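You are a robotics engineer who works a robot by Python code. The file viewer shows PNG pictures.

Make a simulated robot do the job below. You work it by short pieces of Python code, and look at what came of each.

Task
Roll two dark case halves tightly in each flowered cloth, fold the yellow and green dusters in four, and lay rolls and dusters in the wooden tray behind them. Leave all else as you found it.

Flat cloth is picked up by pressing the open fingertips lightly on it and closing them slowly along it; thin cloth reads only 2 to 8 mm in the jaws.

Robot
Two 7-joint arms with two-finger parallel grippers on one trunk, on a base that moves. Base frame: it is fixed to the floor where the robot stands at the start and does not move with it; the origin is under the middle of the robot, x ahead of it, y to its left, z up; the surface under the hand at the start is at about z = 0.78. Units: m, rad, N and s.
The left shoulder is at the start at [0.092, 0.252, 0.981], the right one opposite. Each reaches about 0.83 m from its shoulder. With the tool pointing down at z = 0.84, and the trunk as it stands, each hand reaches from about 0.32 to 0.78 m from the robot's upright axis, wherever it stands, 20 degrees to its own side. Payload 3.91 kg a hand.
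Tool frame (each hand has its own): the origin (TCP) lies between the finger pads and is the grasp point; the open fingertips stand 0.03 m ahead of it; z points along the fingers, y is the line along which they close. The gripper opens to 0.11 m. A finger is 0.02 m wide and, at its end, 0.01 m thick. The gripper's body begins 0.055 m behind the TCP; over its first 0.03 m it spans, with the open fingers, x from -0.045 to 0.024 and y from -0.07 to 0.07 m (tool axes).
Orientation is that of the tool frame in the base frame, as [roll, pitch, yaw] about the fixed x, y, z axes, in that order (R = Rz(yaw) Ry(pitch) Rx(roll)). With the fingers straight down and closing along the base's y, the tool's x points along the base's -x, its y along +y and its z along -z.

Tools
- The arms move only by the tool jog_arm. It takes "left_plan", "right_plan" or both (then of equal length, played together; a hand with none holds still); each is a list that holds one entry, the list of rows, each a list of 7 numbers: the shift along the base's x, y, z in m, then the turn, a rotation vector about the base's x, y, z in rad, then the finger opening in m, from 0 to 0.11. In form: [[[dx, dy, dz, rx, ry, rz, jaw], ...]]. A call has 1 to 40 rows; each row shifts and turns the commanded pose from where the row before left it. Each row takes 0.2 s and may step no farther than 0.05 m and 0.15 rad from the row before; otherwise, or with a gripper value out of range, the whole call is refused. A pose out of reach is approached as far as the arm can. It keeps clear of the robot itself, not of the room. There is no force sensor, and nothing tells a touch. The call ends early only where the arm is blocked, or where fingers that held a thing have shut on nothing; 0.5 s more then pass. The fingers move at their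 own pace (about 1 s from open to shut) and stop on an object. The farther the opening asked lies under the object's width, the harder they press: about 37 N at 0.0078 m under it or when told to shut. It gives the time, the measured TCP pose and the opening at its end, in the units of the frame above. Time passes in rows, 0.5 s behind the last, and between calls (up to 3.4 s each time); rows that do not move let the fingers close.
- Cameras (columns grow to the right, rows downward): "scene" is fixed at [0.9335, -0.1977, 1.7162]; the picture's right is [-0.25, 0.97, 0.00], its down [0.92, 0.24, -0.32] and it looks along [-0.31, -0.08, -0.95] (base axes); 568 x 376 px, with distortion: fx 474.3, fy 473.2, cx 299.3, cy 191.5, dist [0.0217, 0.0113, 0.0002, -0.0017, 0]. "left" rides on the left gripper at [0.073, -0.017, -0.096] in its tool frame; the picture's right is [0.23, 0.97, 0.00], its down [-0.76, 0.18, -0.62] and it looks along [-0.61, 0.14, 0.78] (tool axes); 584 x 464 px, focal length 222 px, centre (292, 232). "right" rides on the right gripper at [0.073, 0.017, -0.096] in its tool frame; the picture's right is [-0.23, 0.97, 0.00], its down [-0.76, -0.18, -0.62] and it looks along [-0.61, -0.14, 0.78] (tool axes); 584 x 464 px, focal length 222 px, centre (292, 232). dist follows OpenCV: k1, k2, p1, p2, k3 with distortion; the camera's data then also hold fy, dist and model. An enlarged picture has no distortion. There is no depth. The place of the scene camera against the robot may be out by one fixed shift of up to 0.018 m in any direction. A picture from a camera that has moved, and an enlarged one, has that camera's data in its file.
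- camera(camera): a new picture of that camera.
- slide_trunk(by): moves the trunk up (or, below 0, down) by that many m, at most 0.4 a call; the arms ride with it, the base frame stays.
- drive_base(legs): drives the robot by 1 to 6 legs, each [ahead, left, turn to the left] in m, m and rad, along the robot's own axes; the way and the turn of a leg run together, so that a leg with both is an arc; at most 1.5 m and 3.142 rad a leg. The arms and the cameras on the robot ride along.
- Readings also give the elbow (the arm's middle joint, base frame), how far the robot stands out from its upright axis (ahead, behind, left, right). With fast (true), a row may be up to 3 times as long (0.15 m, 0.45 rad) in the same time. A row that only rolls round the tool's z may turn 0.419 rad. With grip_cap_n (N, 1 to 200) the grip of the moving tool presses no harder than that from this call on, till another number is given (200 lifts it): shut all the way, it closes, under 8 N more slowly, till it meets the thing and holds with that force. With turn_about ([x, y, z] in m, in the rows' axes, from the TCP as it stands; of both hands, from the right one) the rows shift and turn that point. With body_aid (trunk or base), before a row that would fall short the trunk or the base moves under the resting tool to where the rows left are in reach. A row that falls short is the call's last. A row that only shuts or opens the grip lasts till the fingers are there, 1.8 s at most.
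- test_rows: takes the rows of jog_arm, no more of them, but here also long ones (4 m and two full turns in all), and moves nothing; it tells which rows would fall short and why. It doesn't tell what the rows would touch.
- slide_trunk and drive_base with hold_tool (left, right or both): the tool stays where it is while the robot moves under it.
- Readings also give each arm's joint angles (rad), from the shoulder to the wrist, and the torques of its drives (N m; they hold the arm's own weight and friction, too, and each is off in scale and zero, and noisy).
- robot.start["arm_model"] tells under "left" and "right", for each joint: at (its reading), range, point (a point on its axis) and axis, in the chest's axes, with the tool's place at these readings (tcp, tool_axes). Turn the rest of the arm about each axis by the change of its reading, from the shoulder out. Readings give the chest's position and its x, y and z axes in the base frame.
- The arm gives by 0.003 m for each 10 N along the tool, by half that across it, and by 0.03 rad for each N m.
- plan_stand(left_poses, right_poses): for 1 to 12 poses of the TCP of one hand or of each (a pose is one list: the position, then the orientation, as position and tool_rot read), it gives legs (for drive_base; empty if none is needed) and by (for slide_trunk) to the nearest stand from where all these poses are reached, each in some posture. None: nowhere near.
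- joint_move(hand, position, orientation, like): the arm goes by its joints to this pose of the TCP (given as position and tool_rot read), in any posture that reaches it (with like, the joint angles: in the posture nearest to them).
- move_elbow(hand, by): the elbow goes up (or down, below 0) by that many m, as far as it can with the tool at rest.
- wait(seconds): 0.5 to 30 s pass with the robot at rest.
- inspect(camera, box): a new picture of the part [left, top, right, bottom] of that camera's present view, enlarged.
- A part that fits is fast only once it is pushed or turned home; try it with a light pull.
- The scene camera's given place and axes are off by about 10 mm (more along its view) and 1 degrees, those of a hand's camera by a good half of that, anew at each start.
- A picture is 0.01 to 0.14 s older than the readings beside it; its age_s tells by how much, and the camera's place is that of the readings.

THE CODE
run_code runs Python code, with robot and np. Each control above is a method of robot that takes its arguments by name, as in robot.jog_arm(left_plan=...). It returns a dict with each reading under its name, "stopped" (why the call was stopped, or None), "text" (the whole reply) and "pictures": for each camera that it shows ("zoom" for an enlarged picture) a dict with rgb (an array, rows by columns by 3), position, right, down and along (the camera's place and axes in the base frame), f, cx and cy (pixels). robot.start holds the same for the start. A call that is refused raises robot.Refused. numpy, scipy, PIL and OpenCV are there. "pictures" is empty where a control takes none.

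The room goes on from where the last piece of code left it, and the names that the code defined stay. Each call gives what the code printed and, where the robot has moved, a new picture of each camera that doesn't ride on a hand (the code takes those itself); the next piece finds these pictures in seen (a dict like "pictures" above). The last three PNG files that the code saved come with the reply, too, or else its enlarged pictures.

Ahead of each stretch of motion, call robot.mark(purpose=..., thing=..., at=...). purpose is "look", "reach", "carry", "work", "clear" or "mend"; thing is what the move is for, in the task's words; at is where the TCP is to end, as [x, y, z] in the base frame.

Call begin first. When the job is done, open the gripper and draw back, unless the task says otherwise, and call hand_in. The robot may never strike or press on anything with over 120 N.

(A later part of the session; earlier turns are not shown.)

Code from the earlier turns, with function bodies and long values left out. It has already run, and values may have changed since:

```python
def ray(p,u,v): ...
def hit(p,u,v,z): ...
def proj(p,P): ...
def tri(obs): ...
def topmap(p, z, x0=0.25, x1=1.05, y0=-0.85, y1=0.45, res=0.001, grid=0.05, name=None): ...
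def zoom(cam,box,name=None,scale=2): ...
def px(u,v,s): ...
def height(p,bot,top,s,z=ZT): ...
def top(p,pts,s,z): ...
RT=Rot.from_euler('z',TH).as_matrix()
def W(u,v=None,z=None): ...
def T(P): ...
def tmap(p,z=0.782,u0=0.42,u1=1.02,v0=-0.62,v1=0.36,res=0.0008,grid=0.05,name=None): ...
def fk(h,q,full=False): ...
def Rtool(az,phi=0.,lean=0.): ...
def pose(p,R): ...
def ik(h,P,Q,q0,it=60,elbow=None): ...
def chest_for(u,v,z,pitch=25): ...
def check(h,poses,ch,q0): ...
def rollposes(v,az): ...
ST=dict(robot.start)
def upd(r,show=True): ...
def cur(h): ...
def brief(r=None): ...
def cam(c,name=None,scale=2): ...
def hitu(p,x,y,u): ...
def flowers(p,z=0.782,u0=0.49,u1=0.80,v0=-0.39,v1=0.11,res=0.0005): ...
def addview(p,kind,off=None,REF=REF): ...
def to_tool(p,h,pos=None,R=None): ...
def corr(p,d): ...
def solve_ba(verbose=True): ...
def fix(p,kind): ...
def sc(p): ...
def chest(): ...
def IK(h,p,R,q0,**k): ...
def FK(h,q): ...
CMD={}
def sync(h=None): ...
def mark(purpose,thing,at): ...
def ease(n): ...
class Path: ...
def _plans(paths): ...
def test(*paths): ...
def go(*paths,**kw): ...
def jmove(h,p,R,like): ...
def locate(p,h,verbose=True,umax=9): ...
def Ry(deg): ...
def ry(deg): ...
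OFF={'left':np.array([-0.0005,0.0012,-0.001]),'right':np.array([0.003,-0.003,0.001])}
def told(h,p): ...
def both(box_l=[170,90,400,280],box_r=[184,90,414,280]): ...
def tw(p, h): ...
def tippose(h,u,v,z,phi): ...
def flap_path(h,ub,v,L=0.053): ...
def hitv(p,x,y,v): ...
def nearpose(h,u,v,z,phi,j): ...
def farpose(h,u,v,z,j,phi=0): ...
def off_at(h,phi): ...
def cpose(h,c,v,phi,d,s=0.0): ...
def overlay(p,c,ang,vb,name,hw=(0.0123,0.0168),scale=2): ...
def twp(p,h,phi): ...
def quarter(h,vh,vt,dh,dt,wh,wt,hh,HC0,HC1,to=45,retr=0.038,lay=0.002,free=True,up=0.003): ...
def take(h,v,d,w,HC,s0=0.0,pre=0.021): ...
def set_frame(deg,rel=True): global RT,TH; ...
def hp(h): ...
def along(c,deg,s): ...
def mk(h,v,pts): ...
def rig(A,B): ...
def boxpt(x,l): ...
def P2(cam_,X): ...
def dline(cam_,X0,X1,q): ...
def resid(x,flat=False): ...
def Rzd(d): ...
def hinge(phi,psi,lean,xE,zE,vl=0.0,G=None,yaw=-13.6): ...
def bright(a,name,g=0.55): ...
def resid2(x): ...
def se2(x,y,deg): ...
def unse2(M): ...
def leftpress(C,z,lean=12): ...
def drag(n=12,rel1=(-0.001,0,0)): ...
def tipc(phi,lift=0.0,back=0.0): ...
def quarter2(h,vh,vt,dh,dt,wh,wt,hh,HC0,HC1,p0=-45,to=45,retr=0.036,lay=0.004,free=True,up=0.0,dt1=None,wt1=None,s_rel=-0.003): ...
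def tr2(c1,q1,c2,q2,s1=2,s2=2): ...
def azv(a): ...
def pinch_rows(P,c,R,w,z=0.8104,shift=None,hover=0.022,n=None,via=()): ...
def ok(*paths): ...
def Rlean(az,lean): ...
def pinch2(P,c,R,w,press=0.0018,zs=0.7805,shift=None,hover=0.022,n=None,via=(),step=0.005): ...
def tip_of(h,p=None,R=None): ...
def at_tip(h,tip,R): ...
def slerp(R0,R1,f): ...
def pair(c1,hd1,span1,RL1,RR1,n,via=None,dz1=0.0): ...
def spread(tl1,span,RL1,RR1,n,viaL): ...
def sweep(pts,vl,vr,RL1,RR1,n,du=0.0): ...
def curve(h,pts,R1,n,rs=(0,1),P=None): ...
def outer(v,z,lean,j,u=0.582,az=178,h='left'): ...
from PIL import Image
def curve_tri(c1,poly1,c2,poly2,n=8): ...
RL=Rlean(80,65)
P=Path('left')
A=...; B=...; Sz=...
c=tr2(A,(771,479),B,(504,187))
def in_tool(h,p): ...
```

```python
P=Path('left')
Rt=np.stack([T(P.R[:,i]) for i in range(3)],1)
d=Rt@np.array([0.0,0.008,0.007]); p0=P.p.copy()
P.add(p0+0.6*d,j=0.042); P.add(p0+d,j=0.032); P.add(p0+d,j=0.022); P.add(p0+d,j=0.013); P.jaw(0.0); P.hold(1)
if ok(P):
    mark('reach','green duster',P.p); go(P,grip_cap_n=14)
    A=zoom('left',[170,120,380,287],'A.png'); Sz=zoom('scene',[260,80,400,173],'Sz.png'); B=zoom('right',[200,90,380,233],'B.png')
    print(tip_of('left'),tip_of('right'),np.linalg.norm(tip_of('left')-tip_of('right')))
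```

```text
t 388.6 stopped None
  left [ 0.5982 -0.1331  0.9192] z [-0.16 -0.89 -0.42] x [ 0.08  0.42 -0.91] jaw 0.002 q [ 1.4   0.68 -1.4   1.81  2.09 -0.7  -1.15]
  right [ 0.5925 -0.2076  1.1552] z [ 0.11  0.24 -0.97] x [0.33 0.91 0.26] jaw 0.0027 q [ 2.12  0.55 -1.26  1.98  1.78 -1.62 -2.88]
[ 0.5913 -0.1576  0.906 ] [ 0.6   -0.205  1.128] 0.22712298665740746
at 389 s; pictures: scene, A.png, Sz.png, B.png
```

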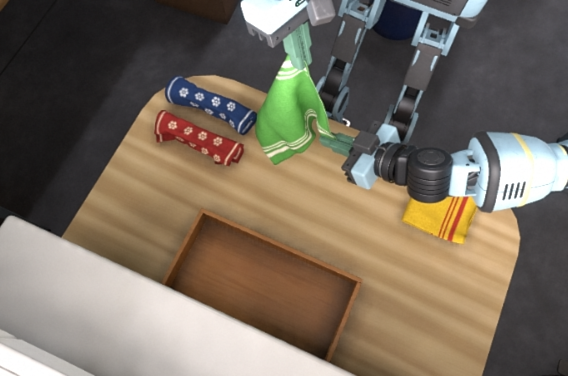

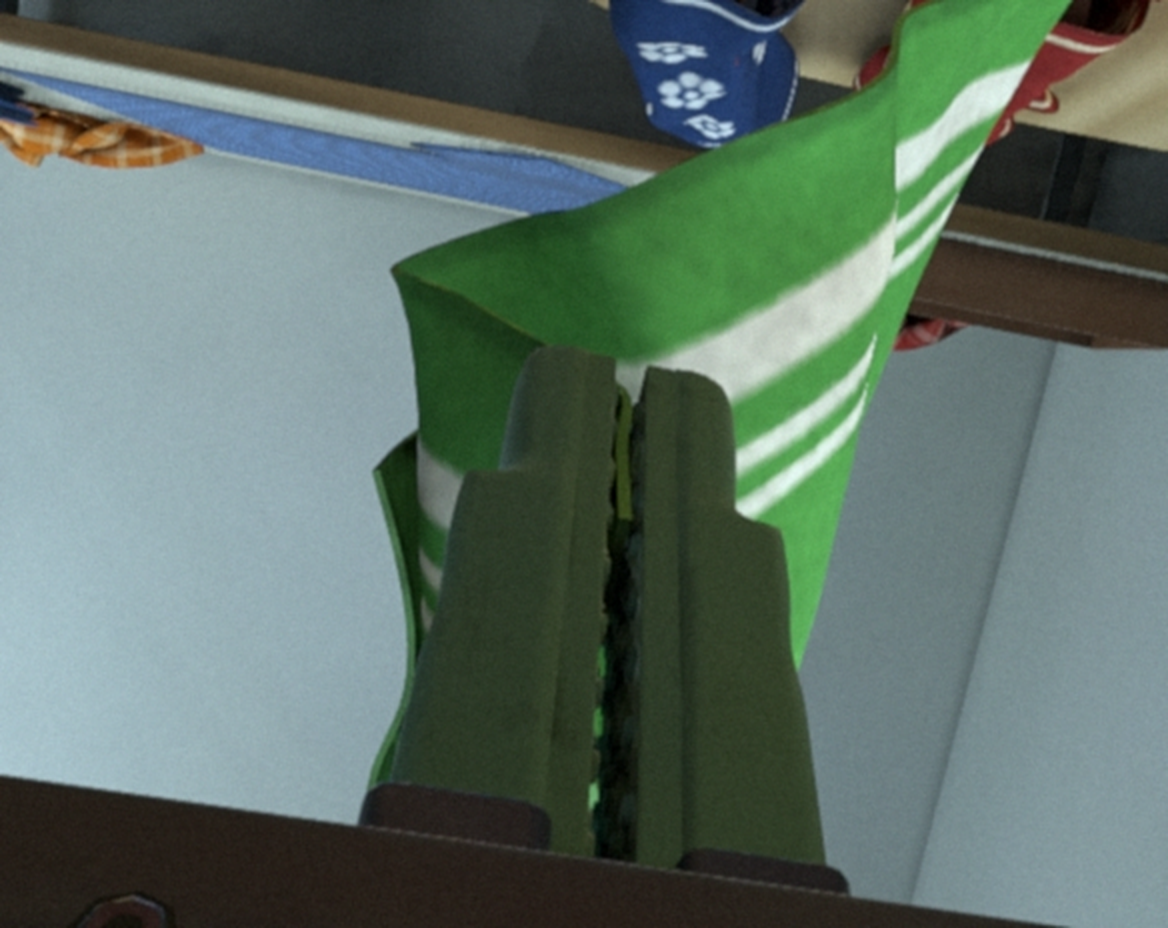

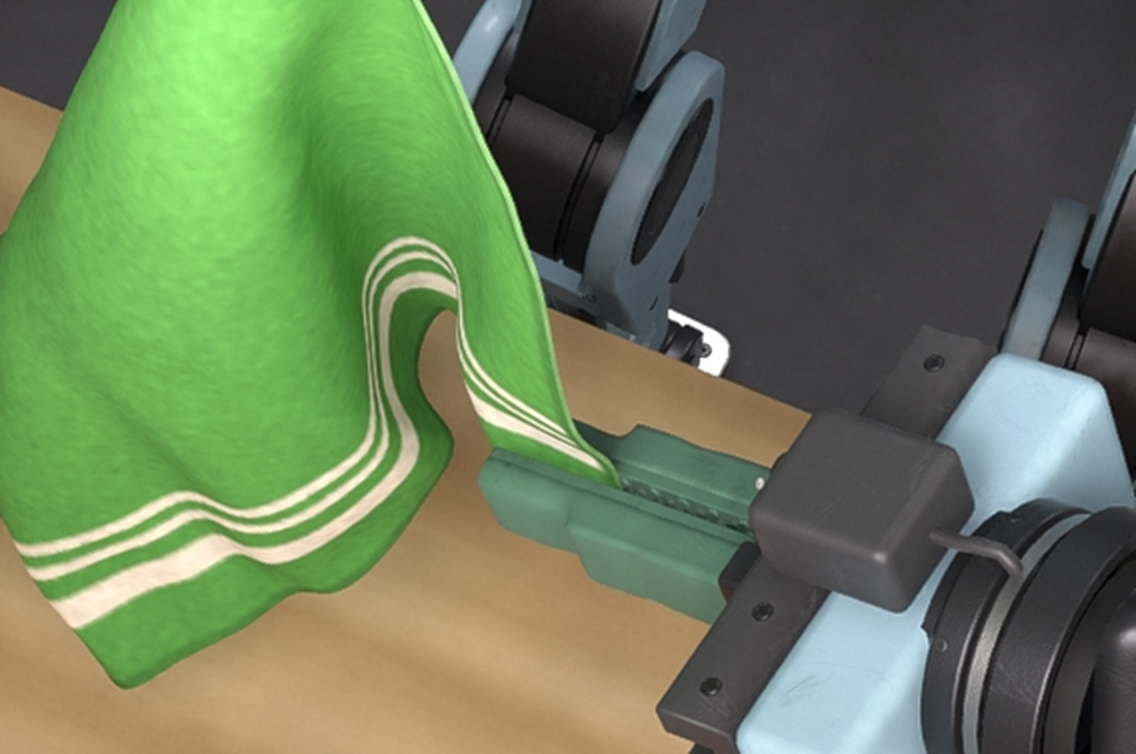

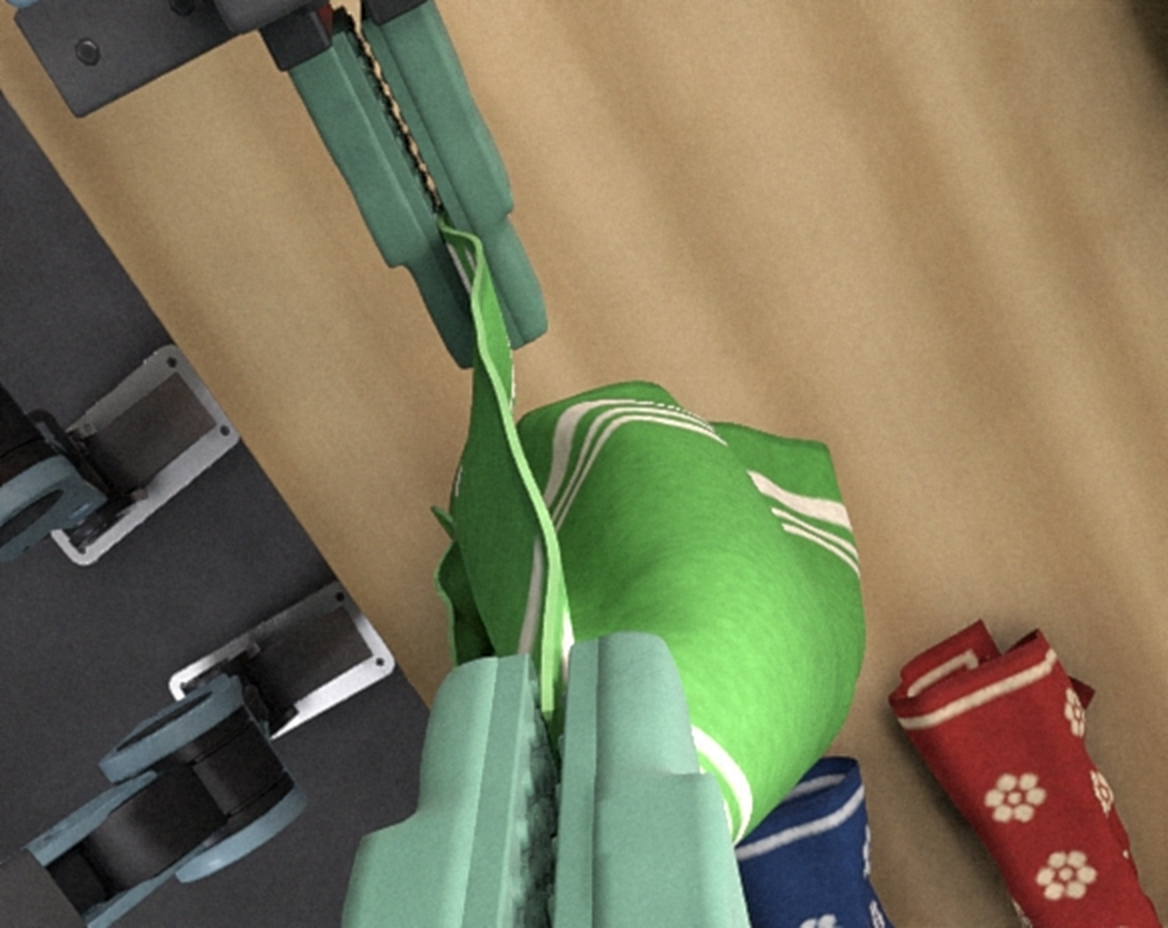

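```python
from scipy.interpolate import CubicSpline
def two(cs,span1,RL1,RR1,n,fd=0.7,d1=(0,1.0,0)):
    tl,tr_=tip_of('left'),tip_of('right'); c0=(tl+tr_)/2; s0=np.linalg.norm(tl-tr_); d0=(tl-tr_)/s0; d1=np.array(d1,float); d1/=np.linalg.norm(d1)
    pts=np.array([c0]+list(cs),float); t=np.r_[0,np.cumsum(np.linalg.norm(np.diff(pts,axis=0),axis=1))]; sp=CubicSpline(t/t[-1],pts,bc_type='natural')
    PL,PR=Path('left'),Path('right'); RL0,RR0=PL.R.copy(),PR.R.copy(); om=np.arccos(np.clip(d0@d1,-1,1))
    e=lambda x:0.6*(0.5-0.5*np.cos(np.pi*min(x,1)))+0.4*min(x,1)
    for k in range(1,n+1):
        s=e(k/n); a=e(k/n/fd); c=sp(s)
        d=(np.sin((1-a)*om)*d0+np.sin(a*om)*d1)/np.sin(om) if om>1e-4 else d1
        S_=s0+(span1-s0)*a-0.005*np.sin(np.pi*a)
        b=e(k/n/0.85)
        PL.add(*at_tip('left',c+d*S_/2,slerp(RL0,RL1,b))); PR.add(*at_tip('right',c-d*S_/2,slerp(RR0,RR1,b)))
    return PL,PR
PL,PR=two([(0.55,-0.16,1.04),(0.48,-0.14,1.035),(0.452,-0.135,0.982)],0.228,Rtool(90,22),Rtool(76,8),17)
for a,b in zip(PL.pts,PR.pts): print(np.round(tip_of('left',a[0],a[1]),3),np.round(tip_of('right',b[0],b[1]),3))
PL.hold(2);PR.hold(2)
print(ok(PL,PR))
def joints(P):
    q=np.array(ST[P.h+'_joint angles']); out=[]
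    for pt in P.pts:
        r=IK(P.h,pt[0],pt[1],q); q=r[0]; out.append((np.round(q,2),r[1],r[2]))
    return out
for r in joints(PL)[::3]: print(r)
for r in joints(PR)[::3]: print(r)
```

```text
[ 0.587 -0.149  0.911] [ 0.596 -0.209  1.129]
[ 0.582 -0.137  0.917] [ 0.59  -0.216  1.129]
[ 0.575 -0.122  0.927] [ 0.583 -0.223  1.127]
[ 0.567 -0.105  0.94 ] [ 0.574 -0.232  1.124]
[ 0.557 -0.088  0.955] [ 0.563 -0.239  1.118]
[ 0.545 -0.072  0.971] [ 0.55  -0.246  1.11 ]
[ 0.531 -0.058  0.988] [ 0.536 -0.251  1.099]
[ 0.517 -0.046  1.004] [ 0.52  -0.254  1.086]
[ 0.502 -0.036  1.017] [ 0.504 -0.255  1.072]
[ 0.489 -0.03   1.025] [ 0.49  -0.254  1.056]
[ 0.478 -0.026  1.028] [ 0.479 -0.253  1.04 ]
[ 0.47  -0.024  1.025] [ 0.47  -0.252  1.025]
[ 0.464 -0.023  1.014] [ 0.464 -0.251  1.014]
[ 0.46  -0.022  1.004] [ 0.46  -0.25   1.004]
[ 0.456 -0.022  0.995] [ 0.456 -0.25   0.995]
[ 0.454 -0.021  0.988] [ 0.454 -0.249  0.988]
[ 0.452 -0.021  0.982] [ 0.452 -0.249  0.982]
True
(array([ 1.07,  0.59, -0.94,  1.84,  1.74, -1.03, -0.95]), 0.0, 0.67)
(array([ 1.22,  0.71, -0.98,  1.99,  1.72, -1.17, -0.7 ]), 0.0, 0.52)
(array([ 1.61,  0.83, -1.21,  2.13,  1.86, -1.3 , -0.42]), 0.0, 0.38)
(array([ 1.93,  0.78, -1.4 ,  2.2 ,  2.01, -1.47, -0.18]), 0.0, 0.31)
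(array([ 2.04,  0.67, -1.54,  2.21,  2.05, -1.55, -0.03]), 0.0, 0.3)
(array([ 2.02,  0.64, -1.6 ,  2.23,  2.  , -1.54,  0.01]), 0.0, 0.28)
(array([ 2.01,  0.64, -1.61,  2.24,  1.98, -1.53,  0.02]), 0.0, 0.28)
(array([ 2.13,  0.55, -1.26,  1.98,  1.79, -1.63, -2.89]), 0.0, 0.12)
(array([ 2.12,  0.6 , -1.25,  2.04,  1.85, -1.68, -2.88]), 0.0, 0.12)
(array([ 2.1 ,  0.65, -1.27,  2.16,  1.9 , -1.7 , -2.84]), 0.0, 0.16)
(array([ 2.06,  0.64, -1.34,  2.3 ,  1.9 , -1.66, -2.75]), 0.0, 0.21)
(array([ 2.03,  0.6 , -1.45,  2.36,  1.85, -1.6 , -2.69]), 0.0, 0.15)
(array([ 2.  ,  0.58, -1.53,  2.39,  1.78, -1.56, -2.67]), 0.0, 0.13)
(array([ 2.  ,  0.58, -1.54,  2.39,  1.77, -1.55, -2.66]), 0.0, 0.12)
at 389 s; pictures: scene
```

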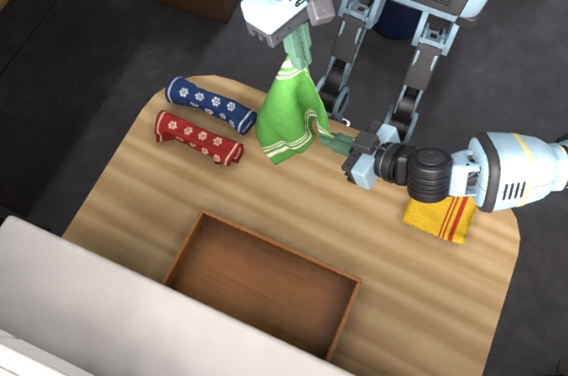

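```python
if ok(PL,PR):
    mark('work','green duster',PL.p); go(PL,PR)
    A=cam('left'); B=cam('right'); Sz=zoom('scene',[230,40,430,173],'Sz.png')
    for n,p in (('L',A),('R',B)):
        im=Image.fromarray(p['rgb']); im.resize((im.width*2,im.height*2),Image.LANCZOS).save(f'/tmp/{n}.png')
```

```text
dev right [-0.0019  0.0015 -0.0005] 0.002
t 392.5 stopped None
  left [ 0.4656 -0.023   1.0109] z [-0.37  0.01 -0.93] x [0.   1.   0.01] jaw 0.002 q [ 2.1   0.63 -1.7   2.24  2.01 -1.46 -0.01]
  right [ 0.4508 -0.2439  1.01  ] z [-0.14  0.   -0.99] x [ 0.24  0.97 -0.03] jaw 0.0027 q [ 1.92  0.57 -1.48  2.4   1.74 -1.61 -2.64]
at 393 s; pictures: scene, Sz.png, L.png, R.png
```

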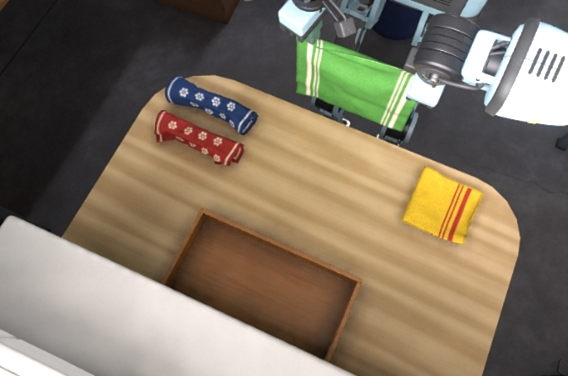

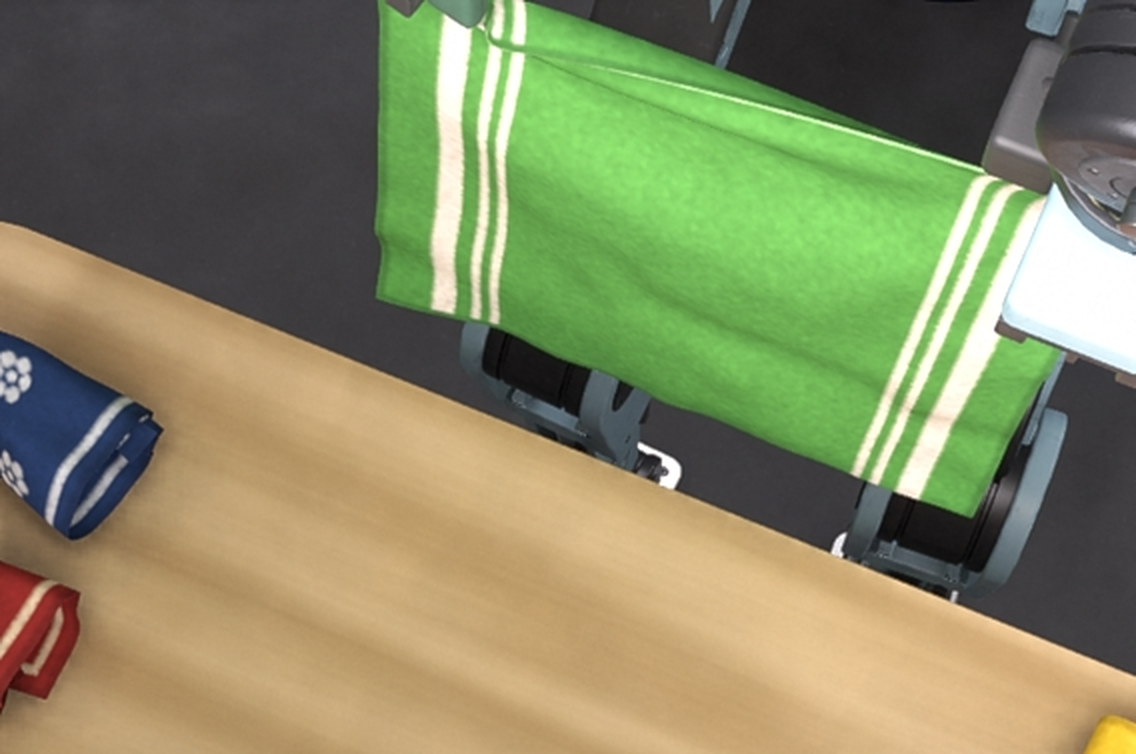

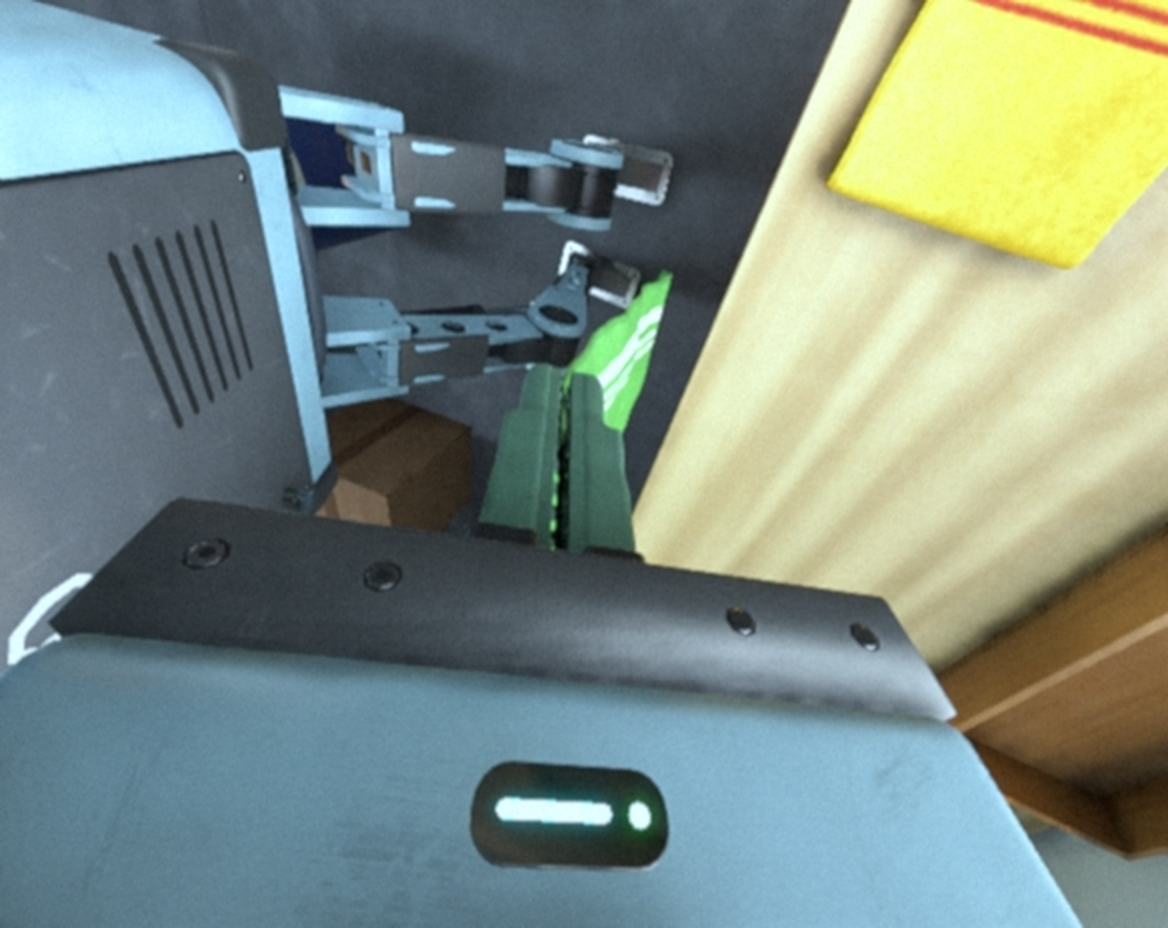

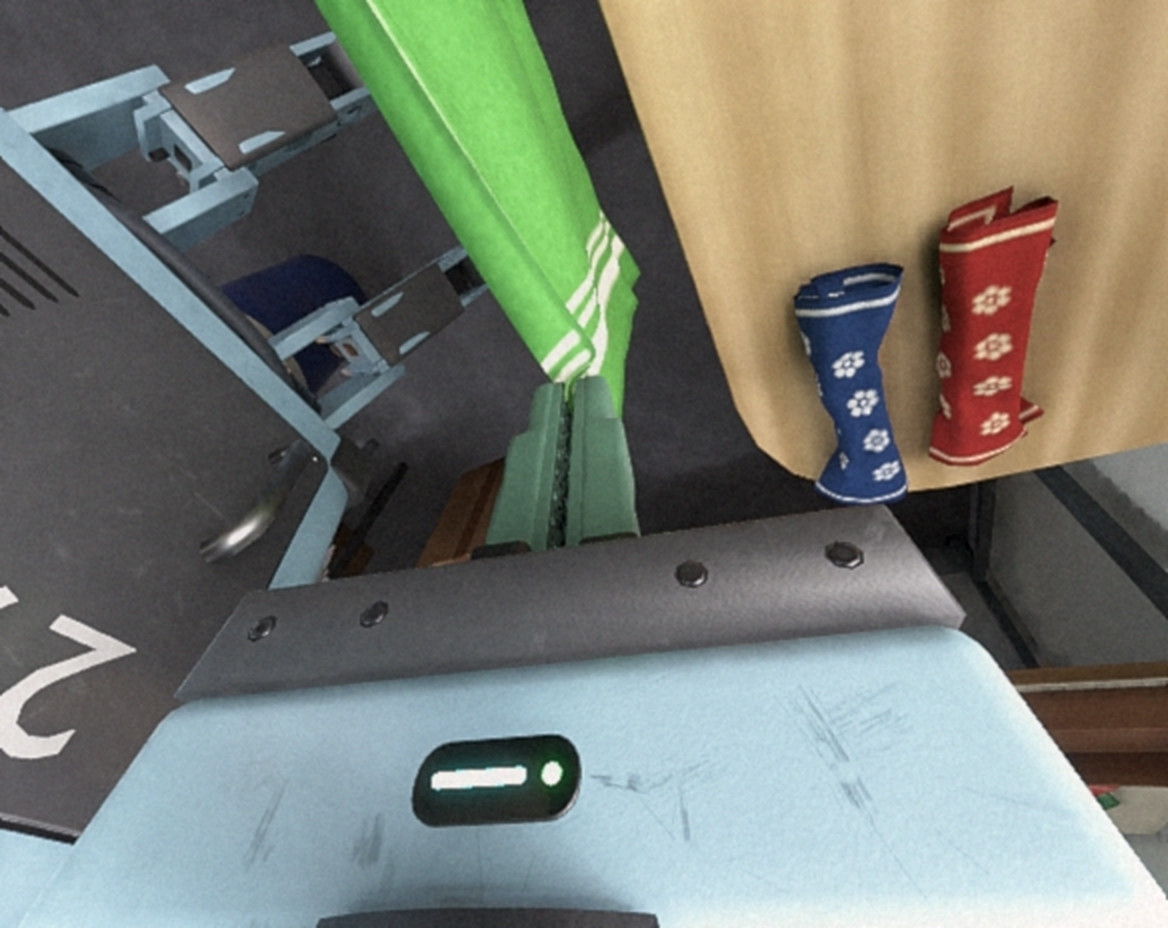

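```python
B=zoom('right',[200,100,360,227],'B.png'); Sz=zoom('scene',[275,10,365,70],'Sz.png'); A=zoom('left',[220,110,380,237],'A.png')
```

```text
at 394 s; pictures: B.png, Sz.png, A.png
```

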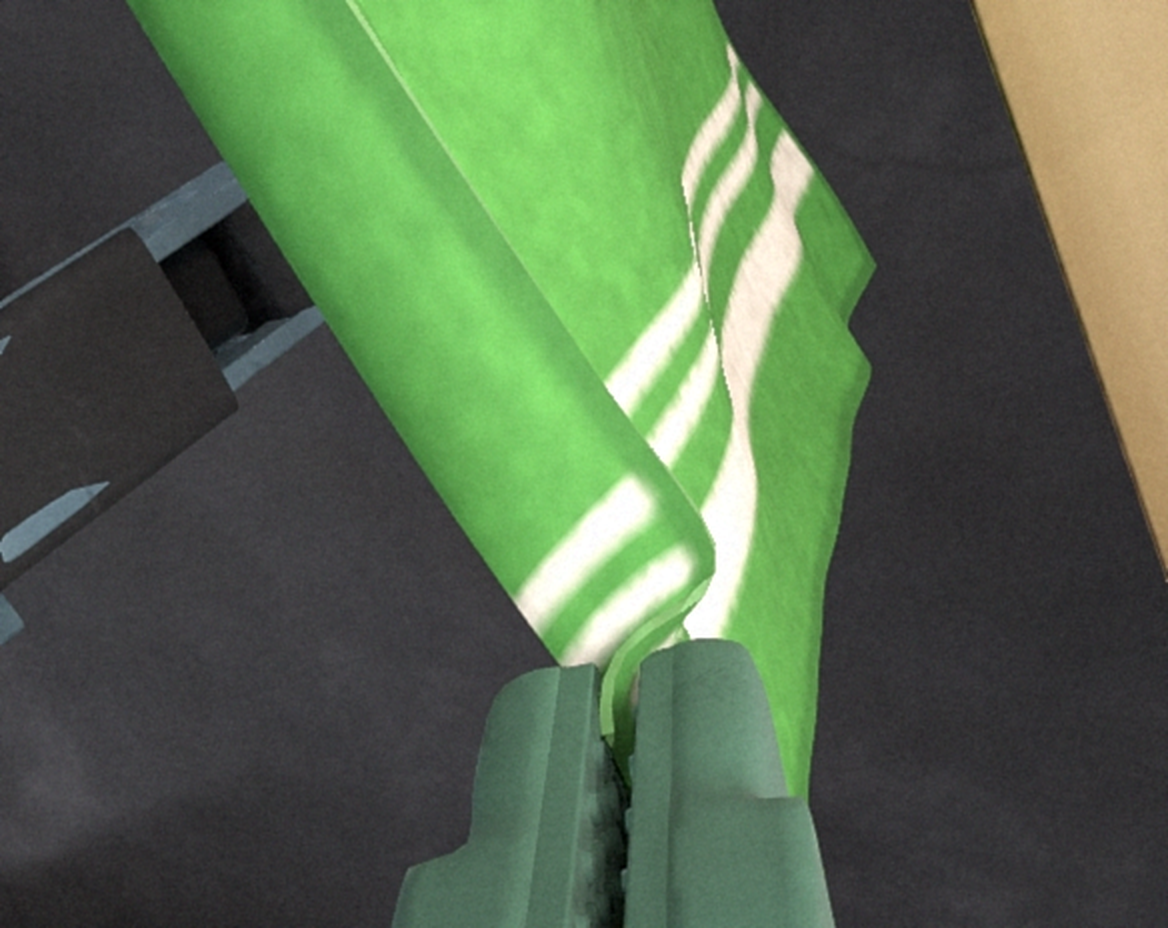

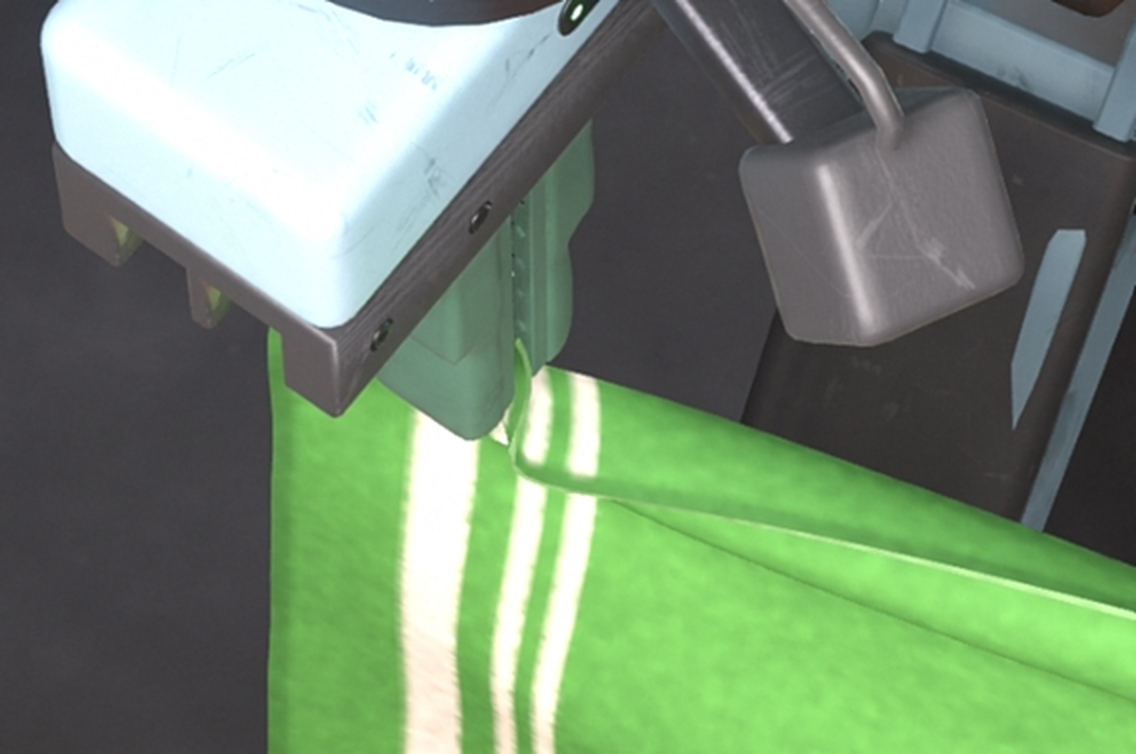

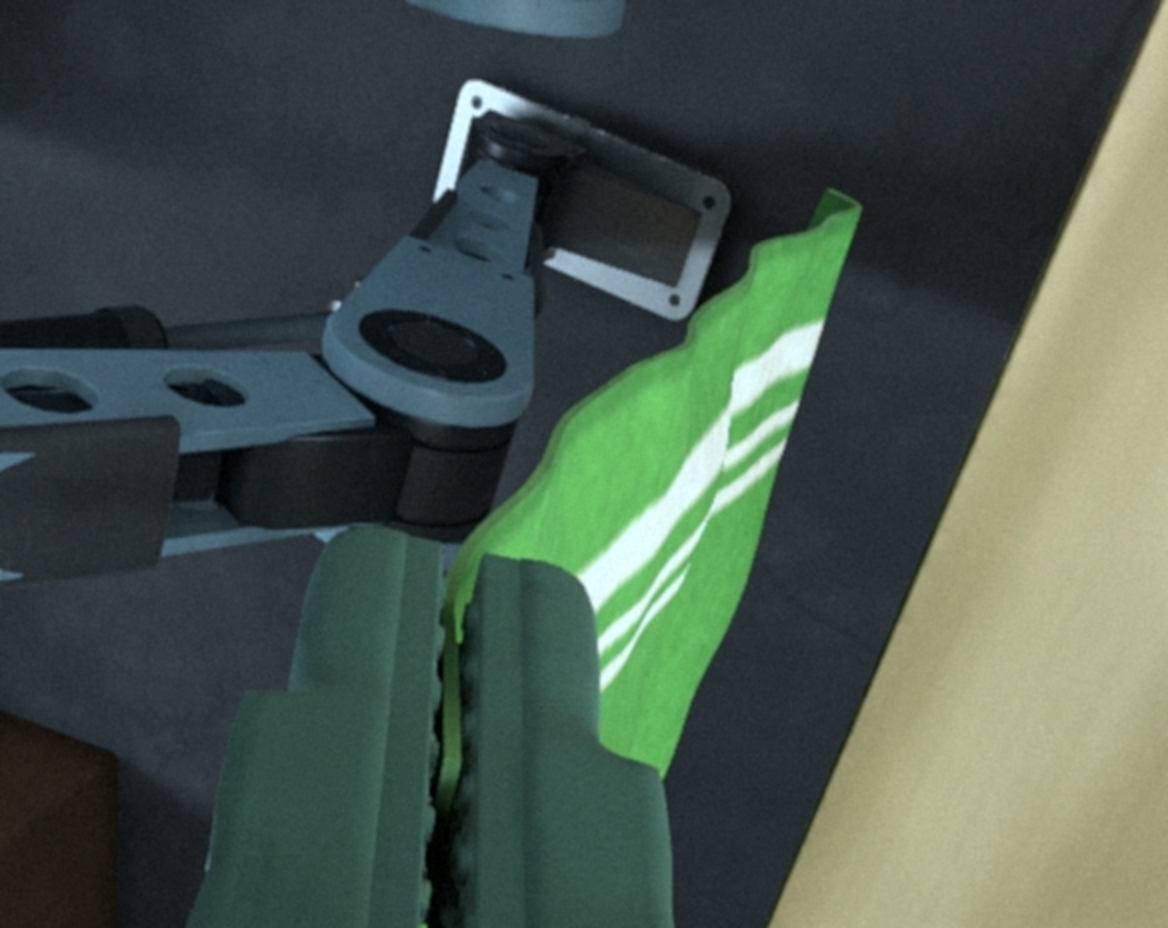

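```python
for azr in (76,70,64,58):
    PL,PR=sweep([(0.53,0.957),(0.605,0.925),(0.682,0.888)],-0.021,-0.249,Rtool(90,3),Rtool(azr,3,-18),11)
    o=ok(PL,PR); print(azr,o,joints(PR)[-1])
    if o and joints(PR)[-1][0][6]>-2.9: break
PL.hold(1);PR.hold(1)
if ok(PL,PR):
    mark('work','green duster',PL.p); go(PL,PR)
    Sz=zoom('scene',[230,70,450,216],'Sz.png'); A=cam('left'); B=cam('right')
    for n,p in (('L',A),('R',B)):
        im=Image.fromarray(p['rgb']); im.resize((im.width*2,im.height*2),Image.LANCZOS).save(f'/tmp/{n}.png')
```

```text
right hand would fall short: row 6, 7, 8, 9, 10, 11 (row 6: joint 7 at its end (1 is at the shoulder); short by 0.028 m and 0.035 rad; another posture of the arm reaches the last pose; with body_aid the robot looks for a place from which the rows are in reach)
76 False (array([ 1.69,  0.62, -1.46,  1.67,  1.56, -1.3 , -3.  ]), 0.1371, 0.0)
right hand would fall short: row 6, 7, 8, 9, 10, 11 (row 6: joint 7 at its end (1 is at the shoulder); short by 0.014 m and 0.017 rad; another posture of the arm reaches the last pose; with body_aid the robot looks for a place from which the rows are in reach)
70 False (array([ 1.69,  0.62, -1.46,  1.66,  1.56, -1.3 , -3.  ]), 0.1057, 0.0)
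right hand would fall short: row 7, 8, 9, 10, 11 (row 7: joint 7 at its end (1 is at the shoulder); short by 0.021 m and 0.035 rad; another posture of the arm reaches the last pose; with body_aid the robot looks for a place from which the rows are in reach)
64 False (array([ 1.69,  0.62, -1.46,  1.66,  1.56, -1.3 , -3.  ]), 0.0743, 0.0)
right hand would fall short: row 8, 9, 10, 11 (row 8: joint 7 at its end (1 is at the shoulder); short by 0.016 m and 0.017 rad; another posture of the arm reaches the last pose; with body_aid the robot looks for a place from which the rows are in reach)
58 False (array([ 1.69,  0.62, -1.46,  1.66,  1.56, -1.31, -3.  ]), 0.0429, 0.0)
right hand would fall short: row 8, 9, 10, 11 (row 8: joint 7 at its end (1 is at the shoulder); short by 0.016 m and 0.017 rad; another posture of the arm reaches the last pose; with body_aid the robot looks for a place from which the rows are in reach)
at 394 s; pictures: scene
```

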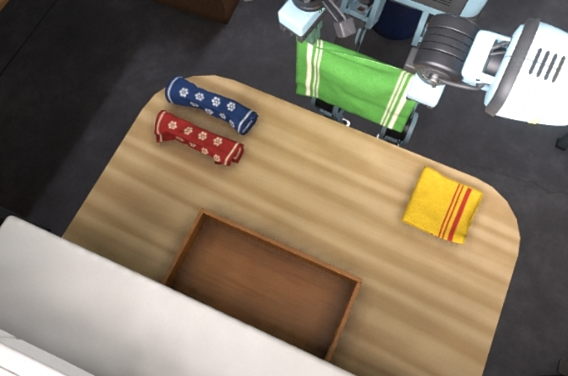

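```python
res=[]
for az in (75,65,55):
  for phi in (3,-10,-20):
    for lean in (0,-10):
        PL,PR=sweep([(0.53,0.957),(0.605,0.925),(0.682,0.888)],-0.021,-0.249,Rtool(90,3),Rtool(az,phi,lean),11)
        J=joints(PR); t=robot.test_rows(**{k+'_plan':[v] for k,v in {}.items()}) if False else None
        print(az,phi,lean,'q7min',min(j[0][6] for j in J),'err',max(j[1] for j in J))
```

```text
75 3 0 q7min -3.0 err 0.0909
75 3 -10 q7min -3.0 err 0.111
75 -10 0 q7min -3.0 err 0.023
75 -10 -10 q7min -3.0 err 0.047
75 -20 0 q7min -2.88 err 0.0
75 -20 -10 q7min -2.95 err 0.0
65 3 0 q7min -3.0 err 0.0386
65 3 -10 q7min -3.0 err 0.0587
65 -10 0 q7min -2.92 err 0.0
65 -10 -10 q7min -3.0 err 0.0008
65 -20 0 q7min -2.76 err 0.0
65 -20 -10 q7min -2.83 err 0.0
55 3 0 q7min -2.96 err 0.0
55 3 -10 q7min -3.0 err 0.0065
55 -10 0 q7min -2.76 err 0.0
55 -10 -10 q7min -2.84 err 0.0
55 -20 0 q7min -2.69 err 0.0
55 -20 -10 q7min -2.74 err 0.0
at 394 s; pictures: none, as the robot has not moved
```

```python
print(tip_of('left'),tip_of('right'))
PL,PR=sweep([(0.53,0.957),(0.605,0.925),(0.682,0.888)],-0.021,-0.249,Rtool(90,-4),Rtool(64,-15,0),11)
PL.hold(1);PR.hold(1)
if ok(PL,PR):
    mark('work','green duster',PL.p); go(PL,PR)
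    Sz=zoom('scene',[230,70,450,216],'Sz.png'); A=cam('left'); B=cam('right')
    for n,p in (('L',A),('R',B)):
        im=Image.fromarray(p['rgb']); im.resize((im.width*2,im.height*2),Image.LANCZOS).save(f'/tmp/{n}.png')
```

```text
[ 0.452 -0.021  0.982] [ 0.452 -0.249  0.982]
  dev left [-0.     -0.0016  0.0006] 0.005
  dev right [-0.002   0.0027 -0.0004] 0.011
t 396.1 stopped None
  left [ 0.6821 -0.0237  0.9191] z [ 0.07  0.   -1.  ] x [-0.  1.  0.] jaw 0.002 q [ 1.99  0.5  -1.84  1.71  1.5  -1.3  -0.34]
  right [ 0.6689 -0.2427  0.9154] z [ 0.25  0.   -0.97] x [0.42 0.9  0.11] jaw 0.0027 q [ 1.81  0.53 -1.65  1.87  1.16 -1.41 -2.88]
at 396 s; pictures: scene, Sz.png, L.png, R.png
```

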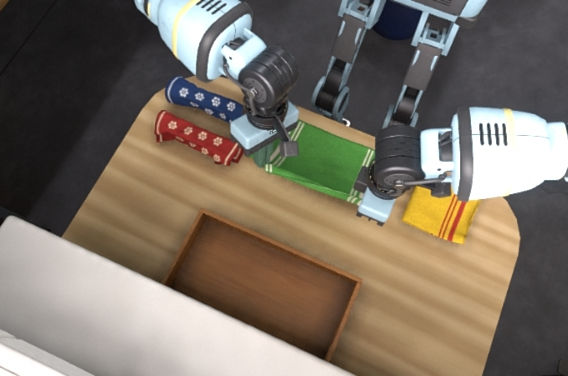

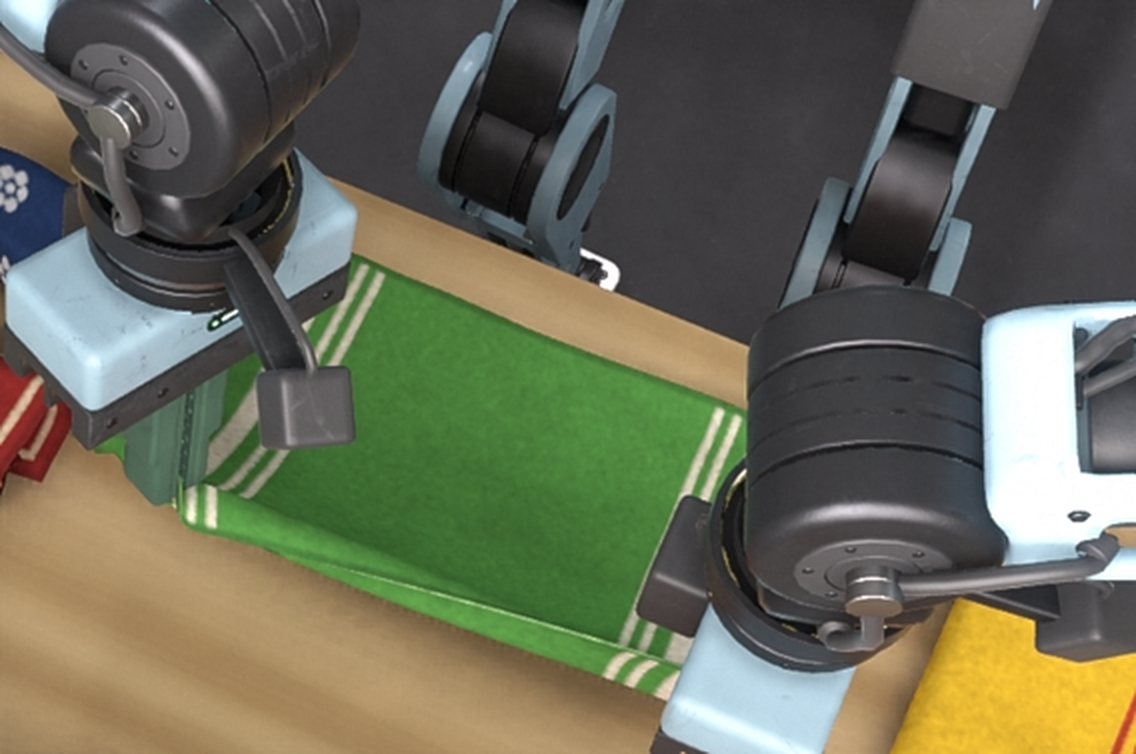

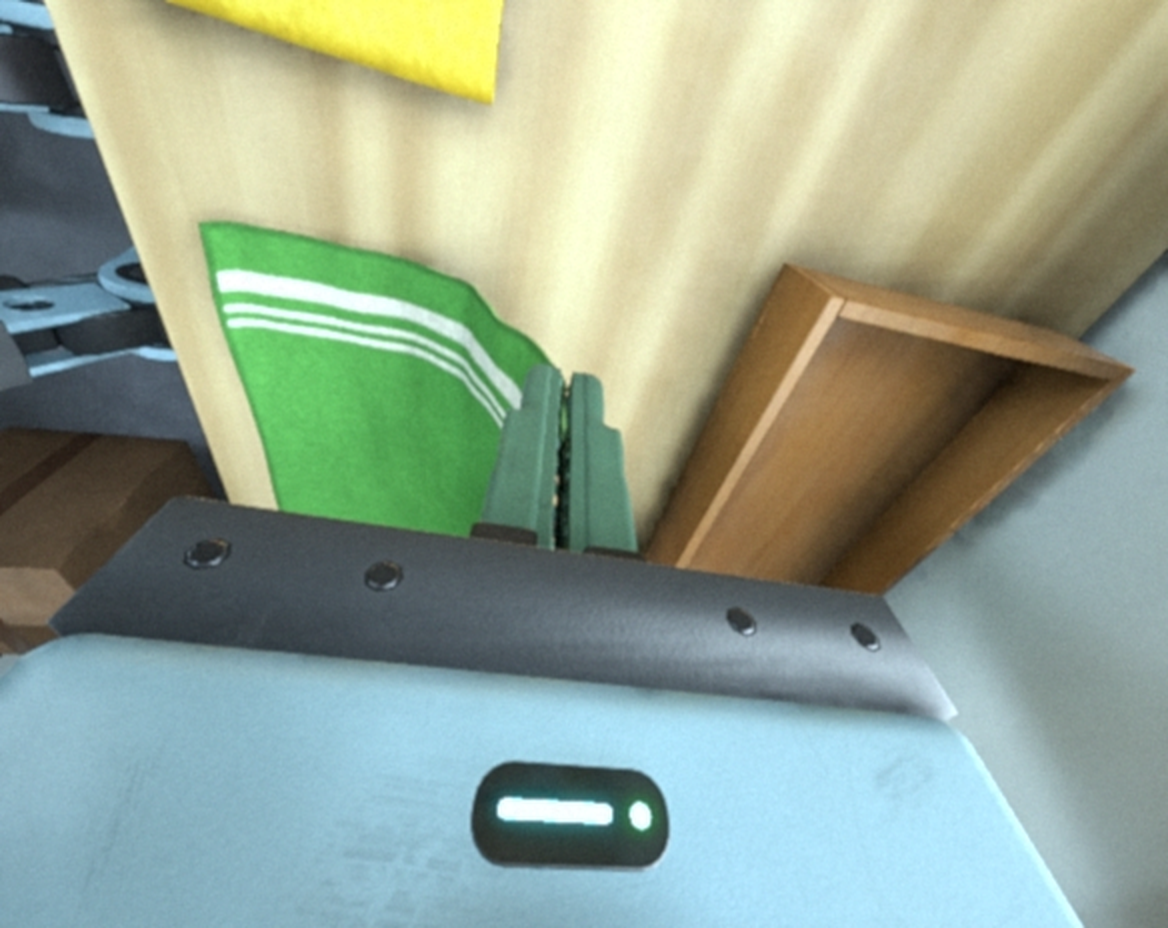

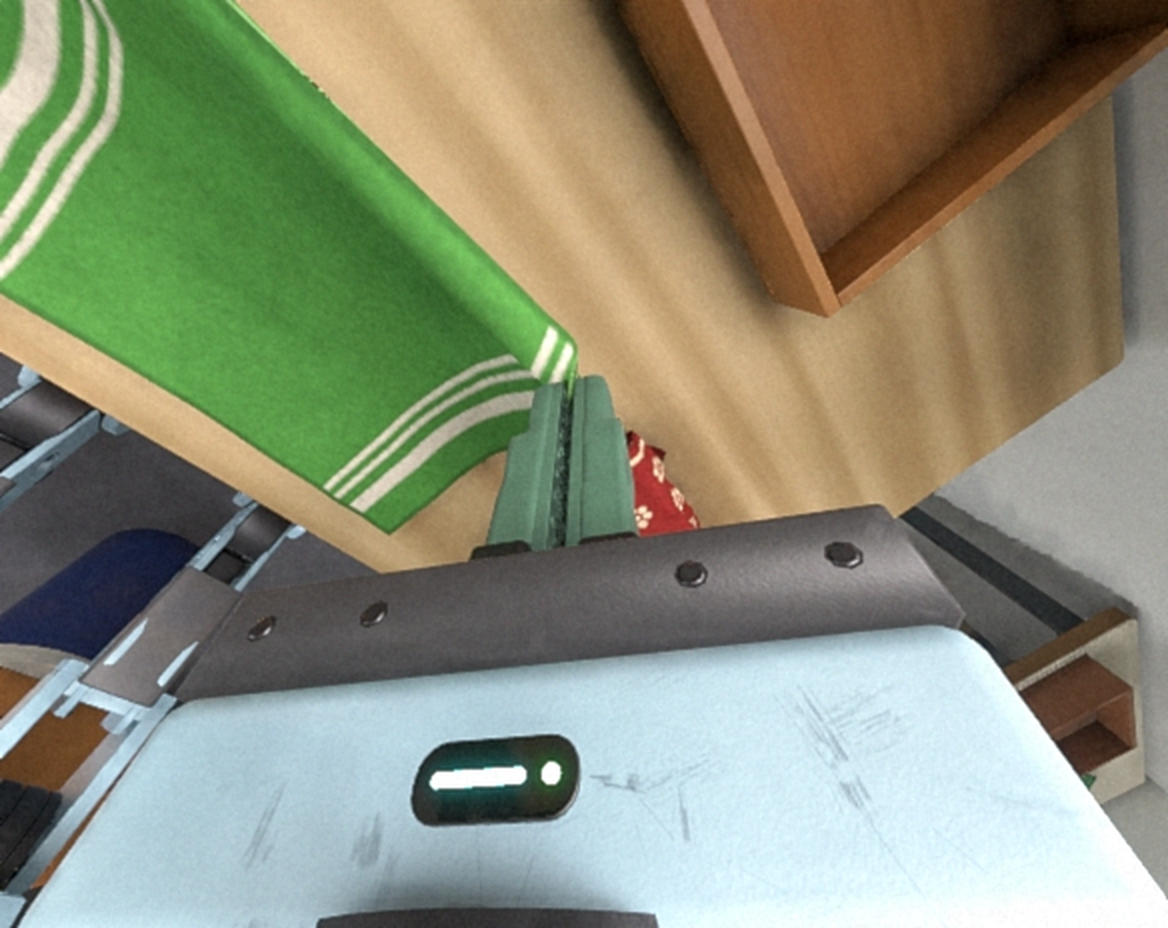

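```python
def tp(pic,pts,z=0.781,s=2): return np.round([T(p) for p in np.atleast_2d(top(pic,pts,s,z))],4)
print('left cam',tp(A,[(199,222),(220,285),(240,380),(277,508),(330,238),(400,258)]))
print('right cam',tp(B,[(389,533),(325,490),(150,380),(0,293),(450,485)]))
print('scene',tp(Sz,[(353,252),(560,345),(745,410)]))
# where the held corner lies from the right tips: the wide stripe's place in the sheet
print('stripes right',tp(B,[(357,507),(340,496),(327,488)]))
```

```text
left cam [[ 0.5153 -0.028   0.781 ]
 [ 0.5171 -0.0556  0.781 ]
 [ 0.5144 -0.1087  0.781 ]
 [ 0.5157 -0.21    0.781 ]
 [ 0.5699 -0.0225  0.781 ]
 [ 0.6007 -0.0247  0.781 ]]
right cam [[ 0.5201 -0.2678  0.781 ]
 [ 0.5213 -0.223   0.781 ]
 [ 0.5205 -0.1322  0.781 ]
 [ 0.517  -0.0771  0.781 ]
 [ 0.5711 -0.2709  0.781 ]]
scene [[ 0.5123 -0.2387  0.781 ]
 [ 0.5163 -0.1415  0.781 ]
 [ 0.5121 -0.0598  0.781 ]]
stripes right [[ 0.5233 -0.2425  0.781 ]
 [ 0.5234 -0.2312  0.781 ]
 [ 0.5232 -0.223   0.781 ]]
at 396 s; pictures: none, as the robot has not moved
```

```python
print('hem, inner thin stripes, scene',tp(Sz,[(381,273),(719,410)]))
print('left cam inner thin stripe',tp(A,[(228,325),(224,308),(218,280)]))
for z in (0.885,0.895): print('held edge inner thin stripes',z,tp(Sz,[(213,488),(212,525),(622,655),(608,675)],z))
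Az=zoom('left',[60,80,330,294],'A.png'); Bz=zoom('right',[140,130,330,281],'B.png')
```

```text
hem, inner thin stripes, scene [[ 0.5165 -0.2238  0.781 ]
 [ 0.5166 -0.0696  0.781 ]]
left cam inner thin stripe [[ 0.5158 -0.0762  0.781 ]
 [ 0.5161 -0.0672  0.781 ]
 [ 0.5167 -0.0533  0.781 ]]
held edge inner thin stripes 0.885 [[ 0.6701 -0.2236  0.885 ]
 [ 0.6833 -0.2177  0.885 ]
 [ 0.6682 -0.0627  0.885 ]
 [ 0.6772 -0.0644  0.885 ]]
held edge inner thin stripes 0.895 [[ 0.6735 -0.2213  0.895 ]
 [ 0.6866 -0.2155  0.895 ]
 [ 0.6716 -0.0624  0.895 ]
 [ 0.6805 -0.0641  0.895 ]]
at 396 s; pictures: A.png, B.png
```

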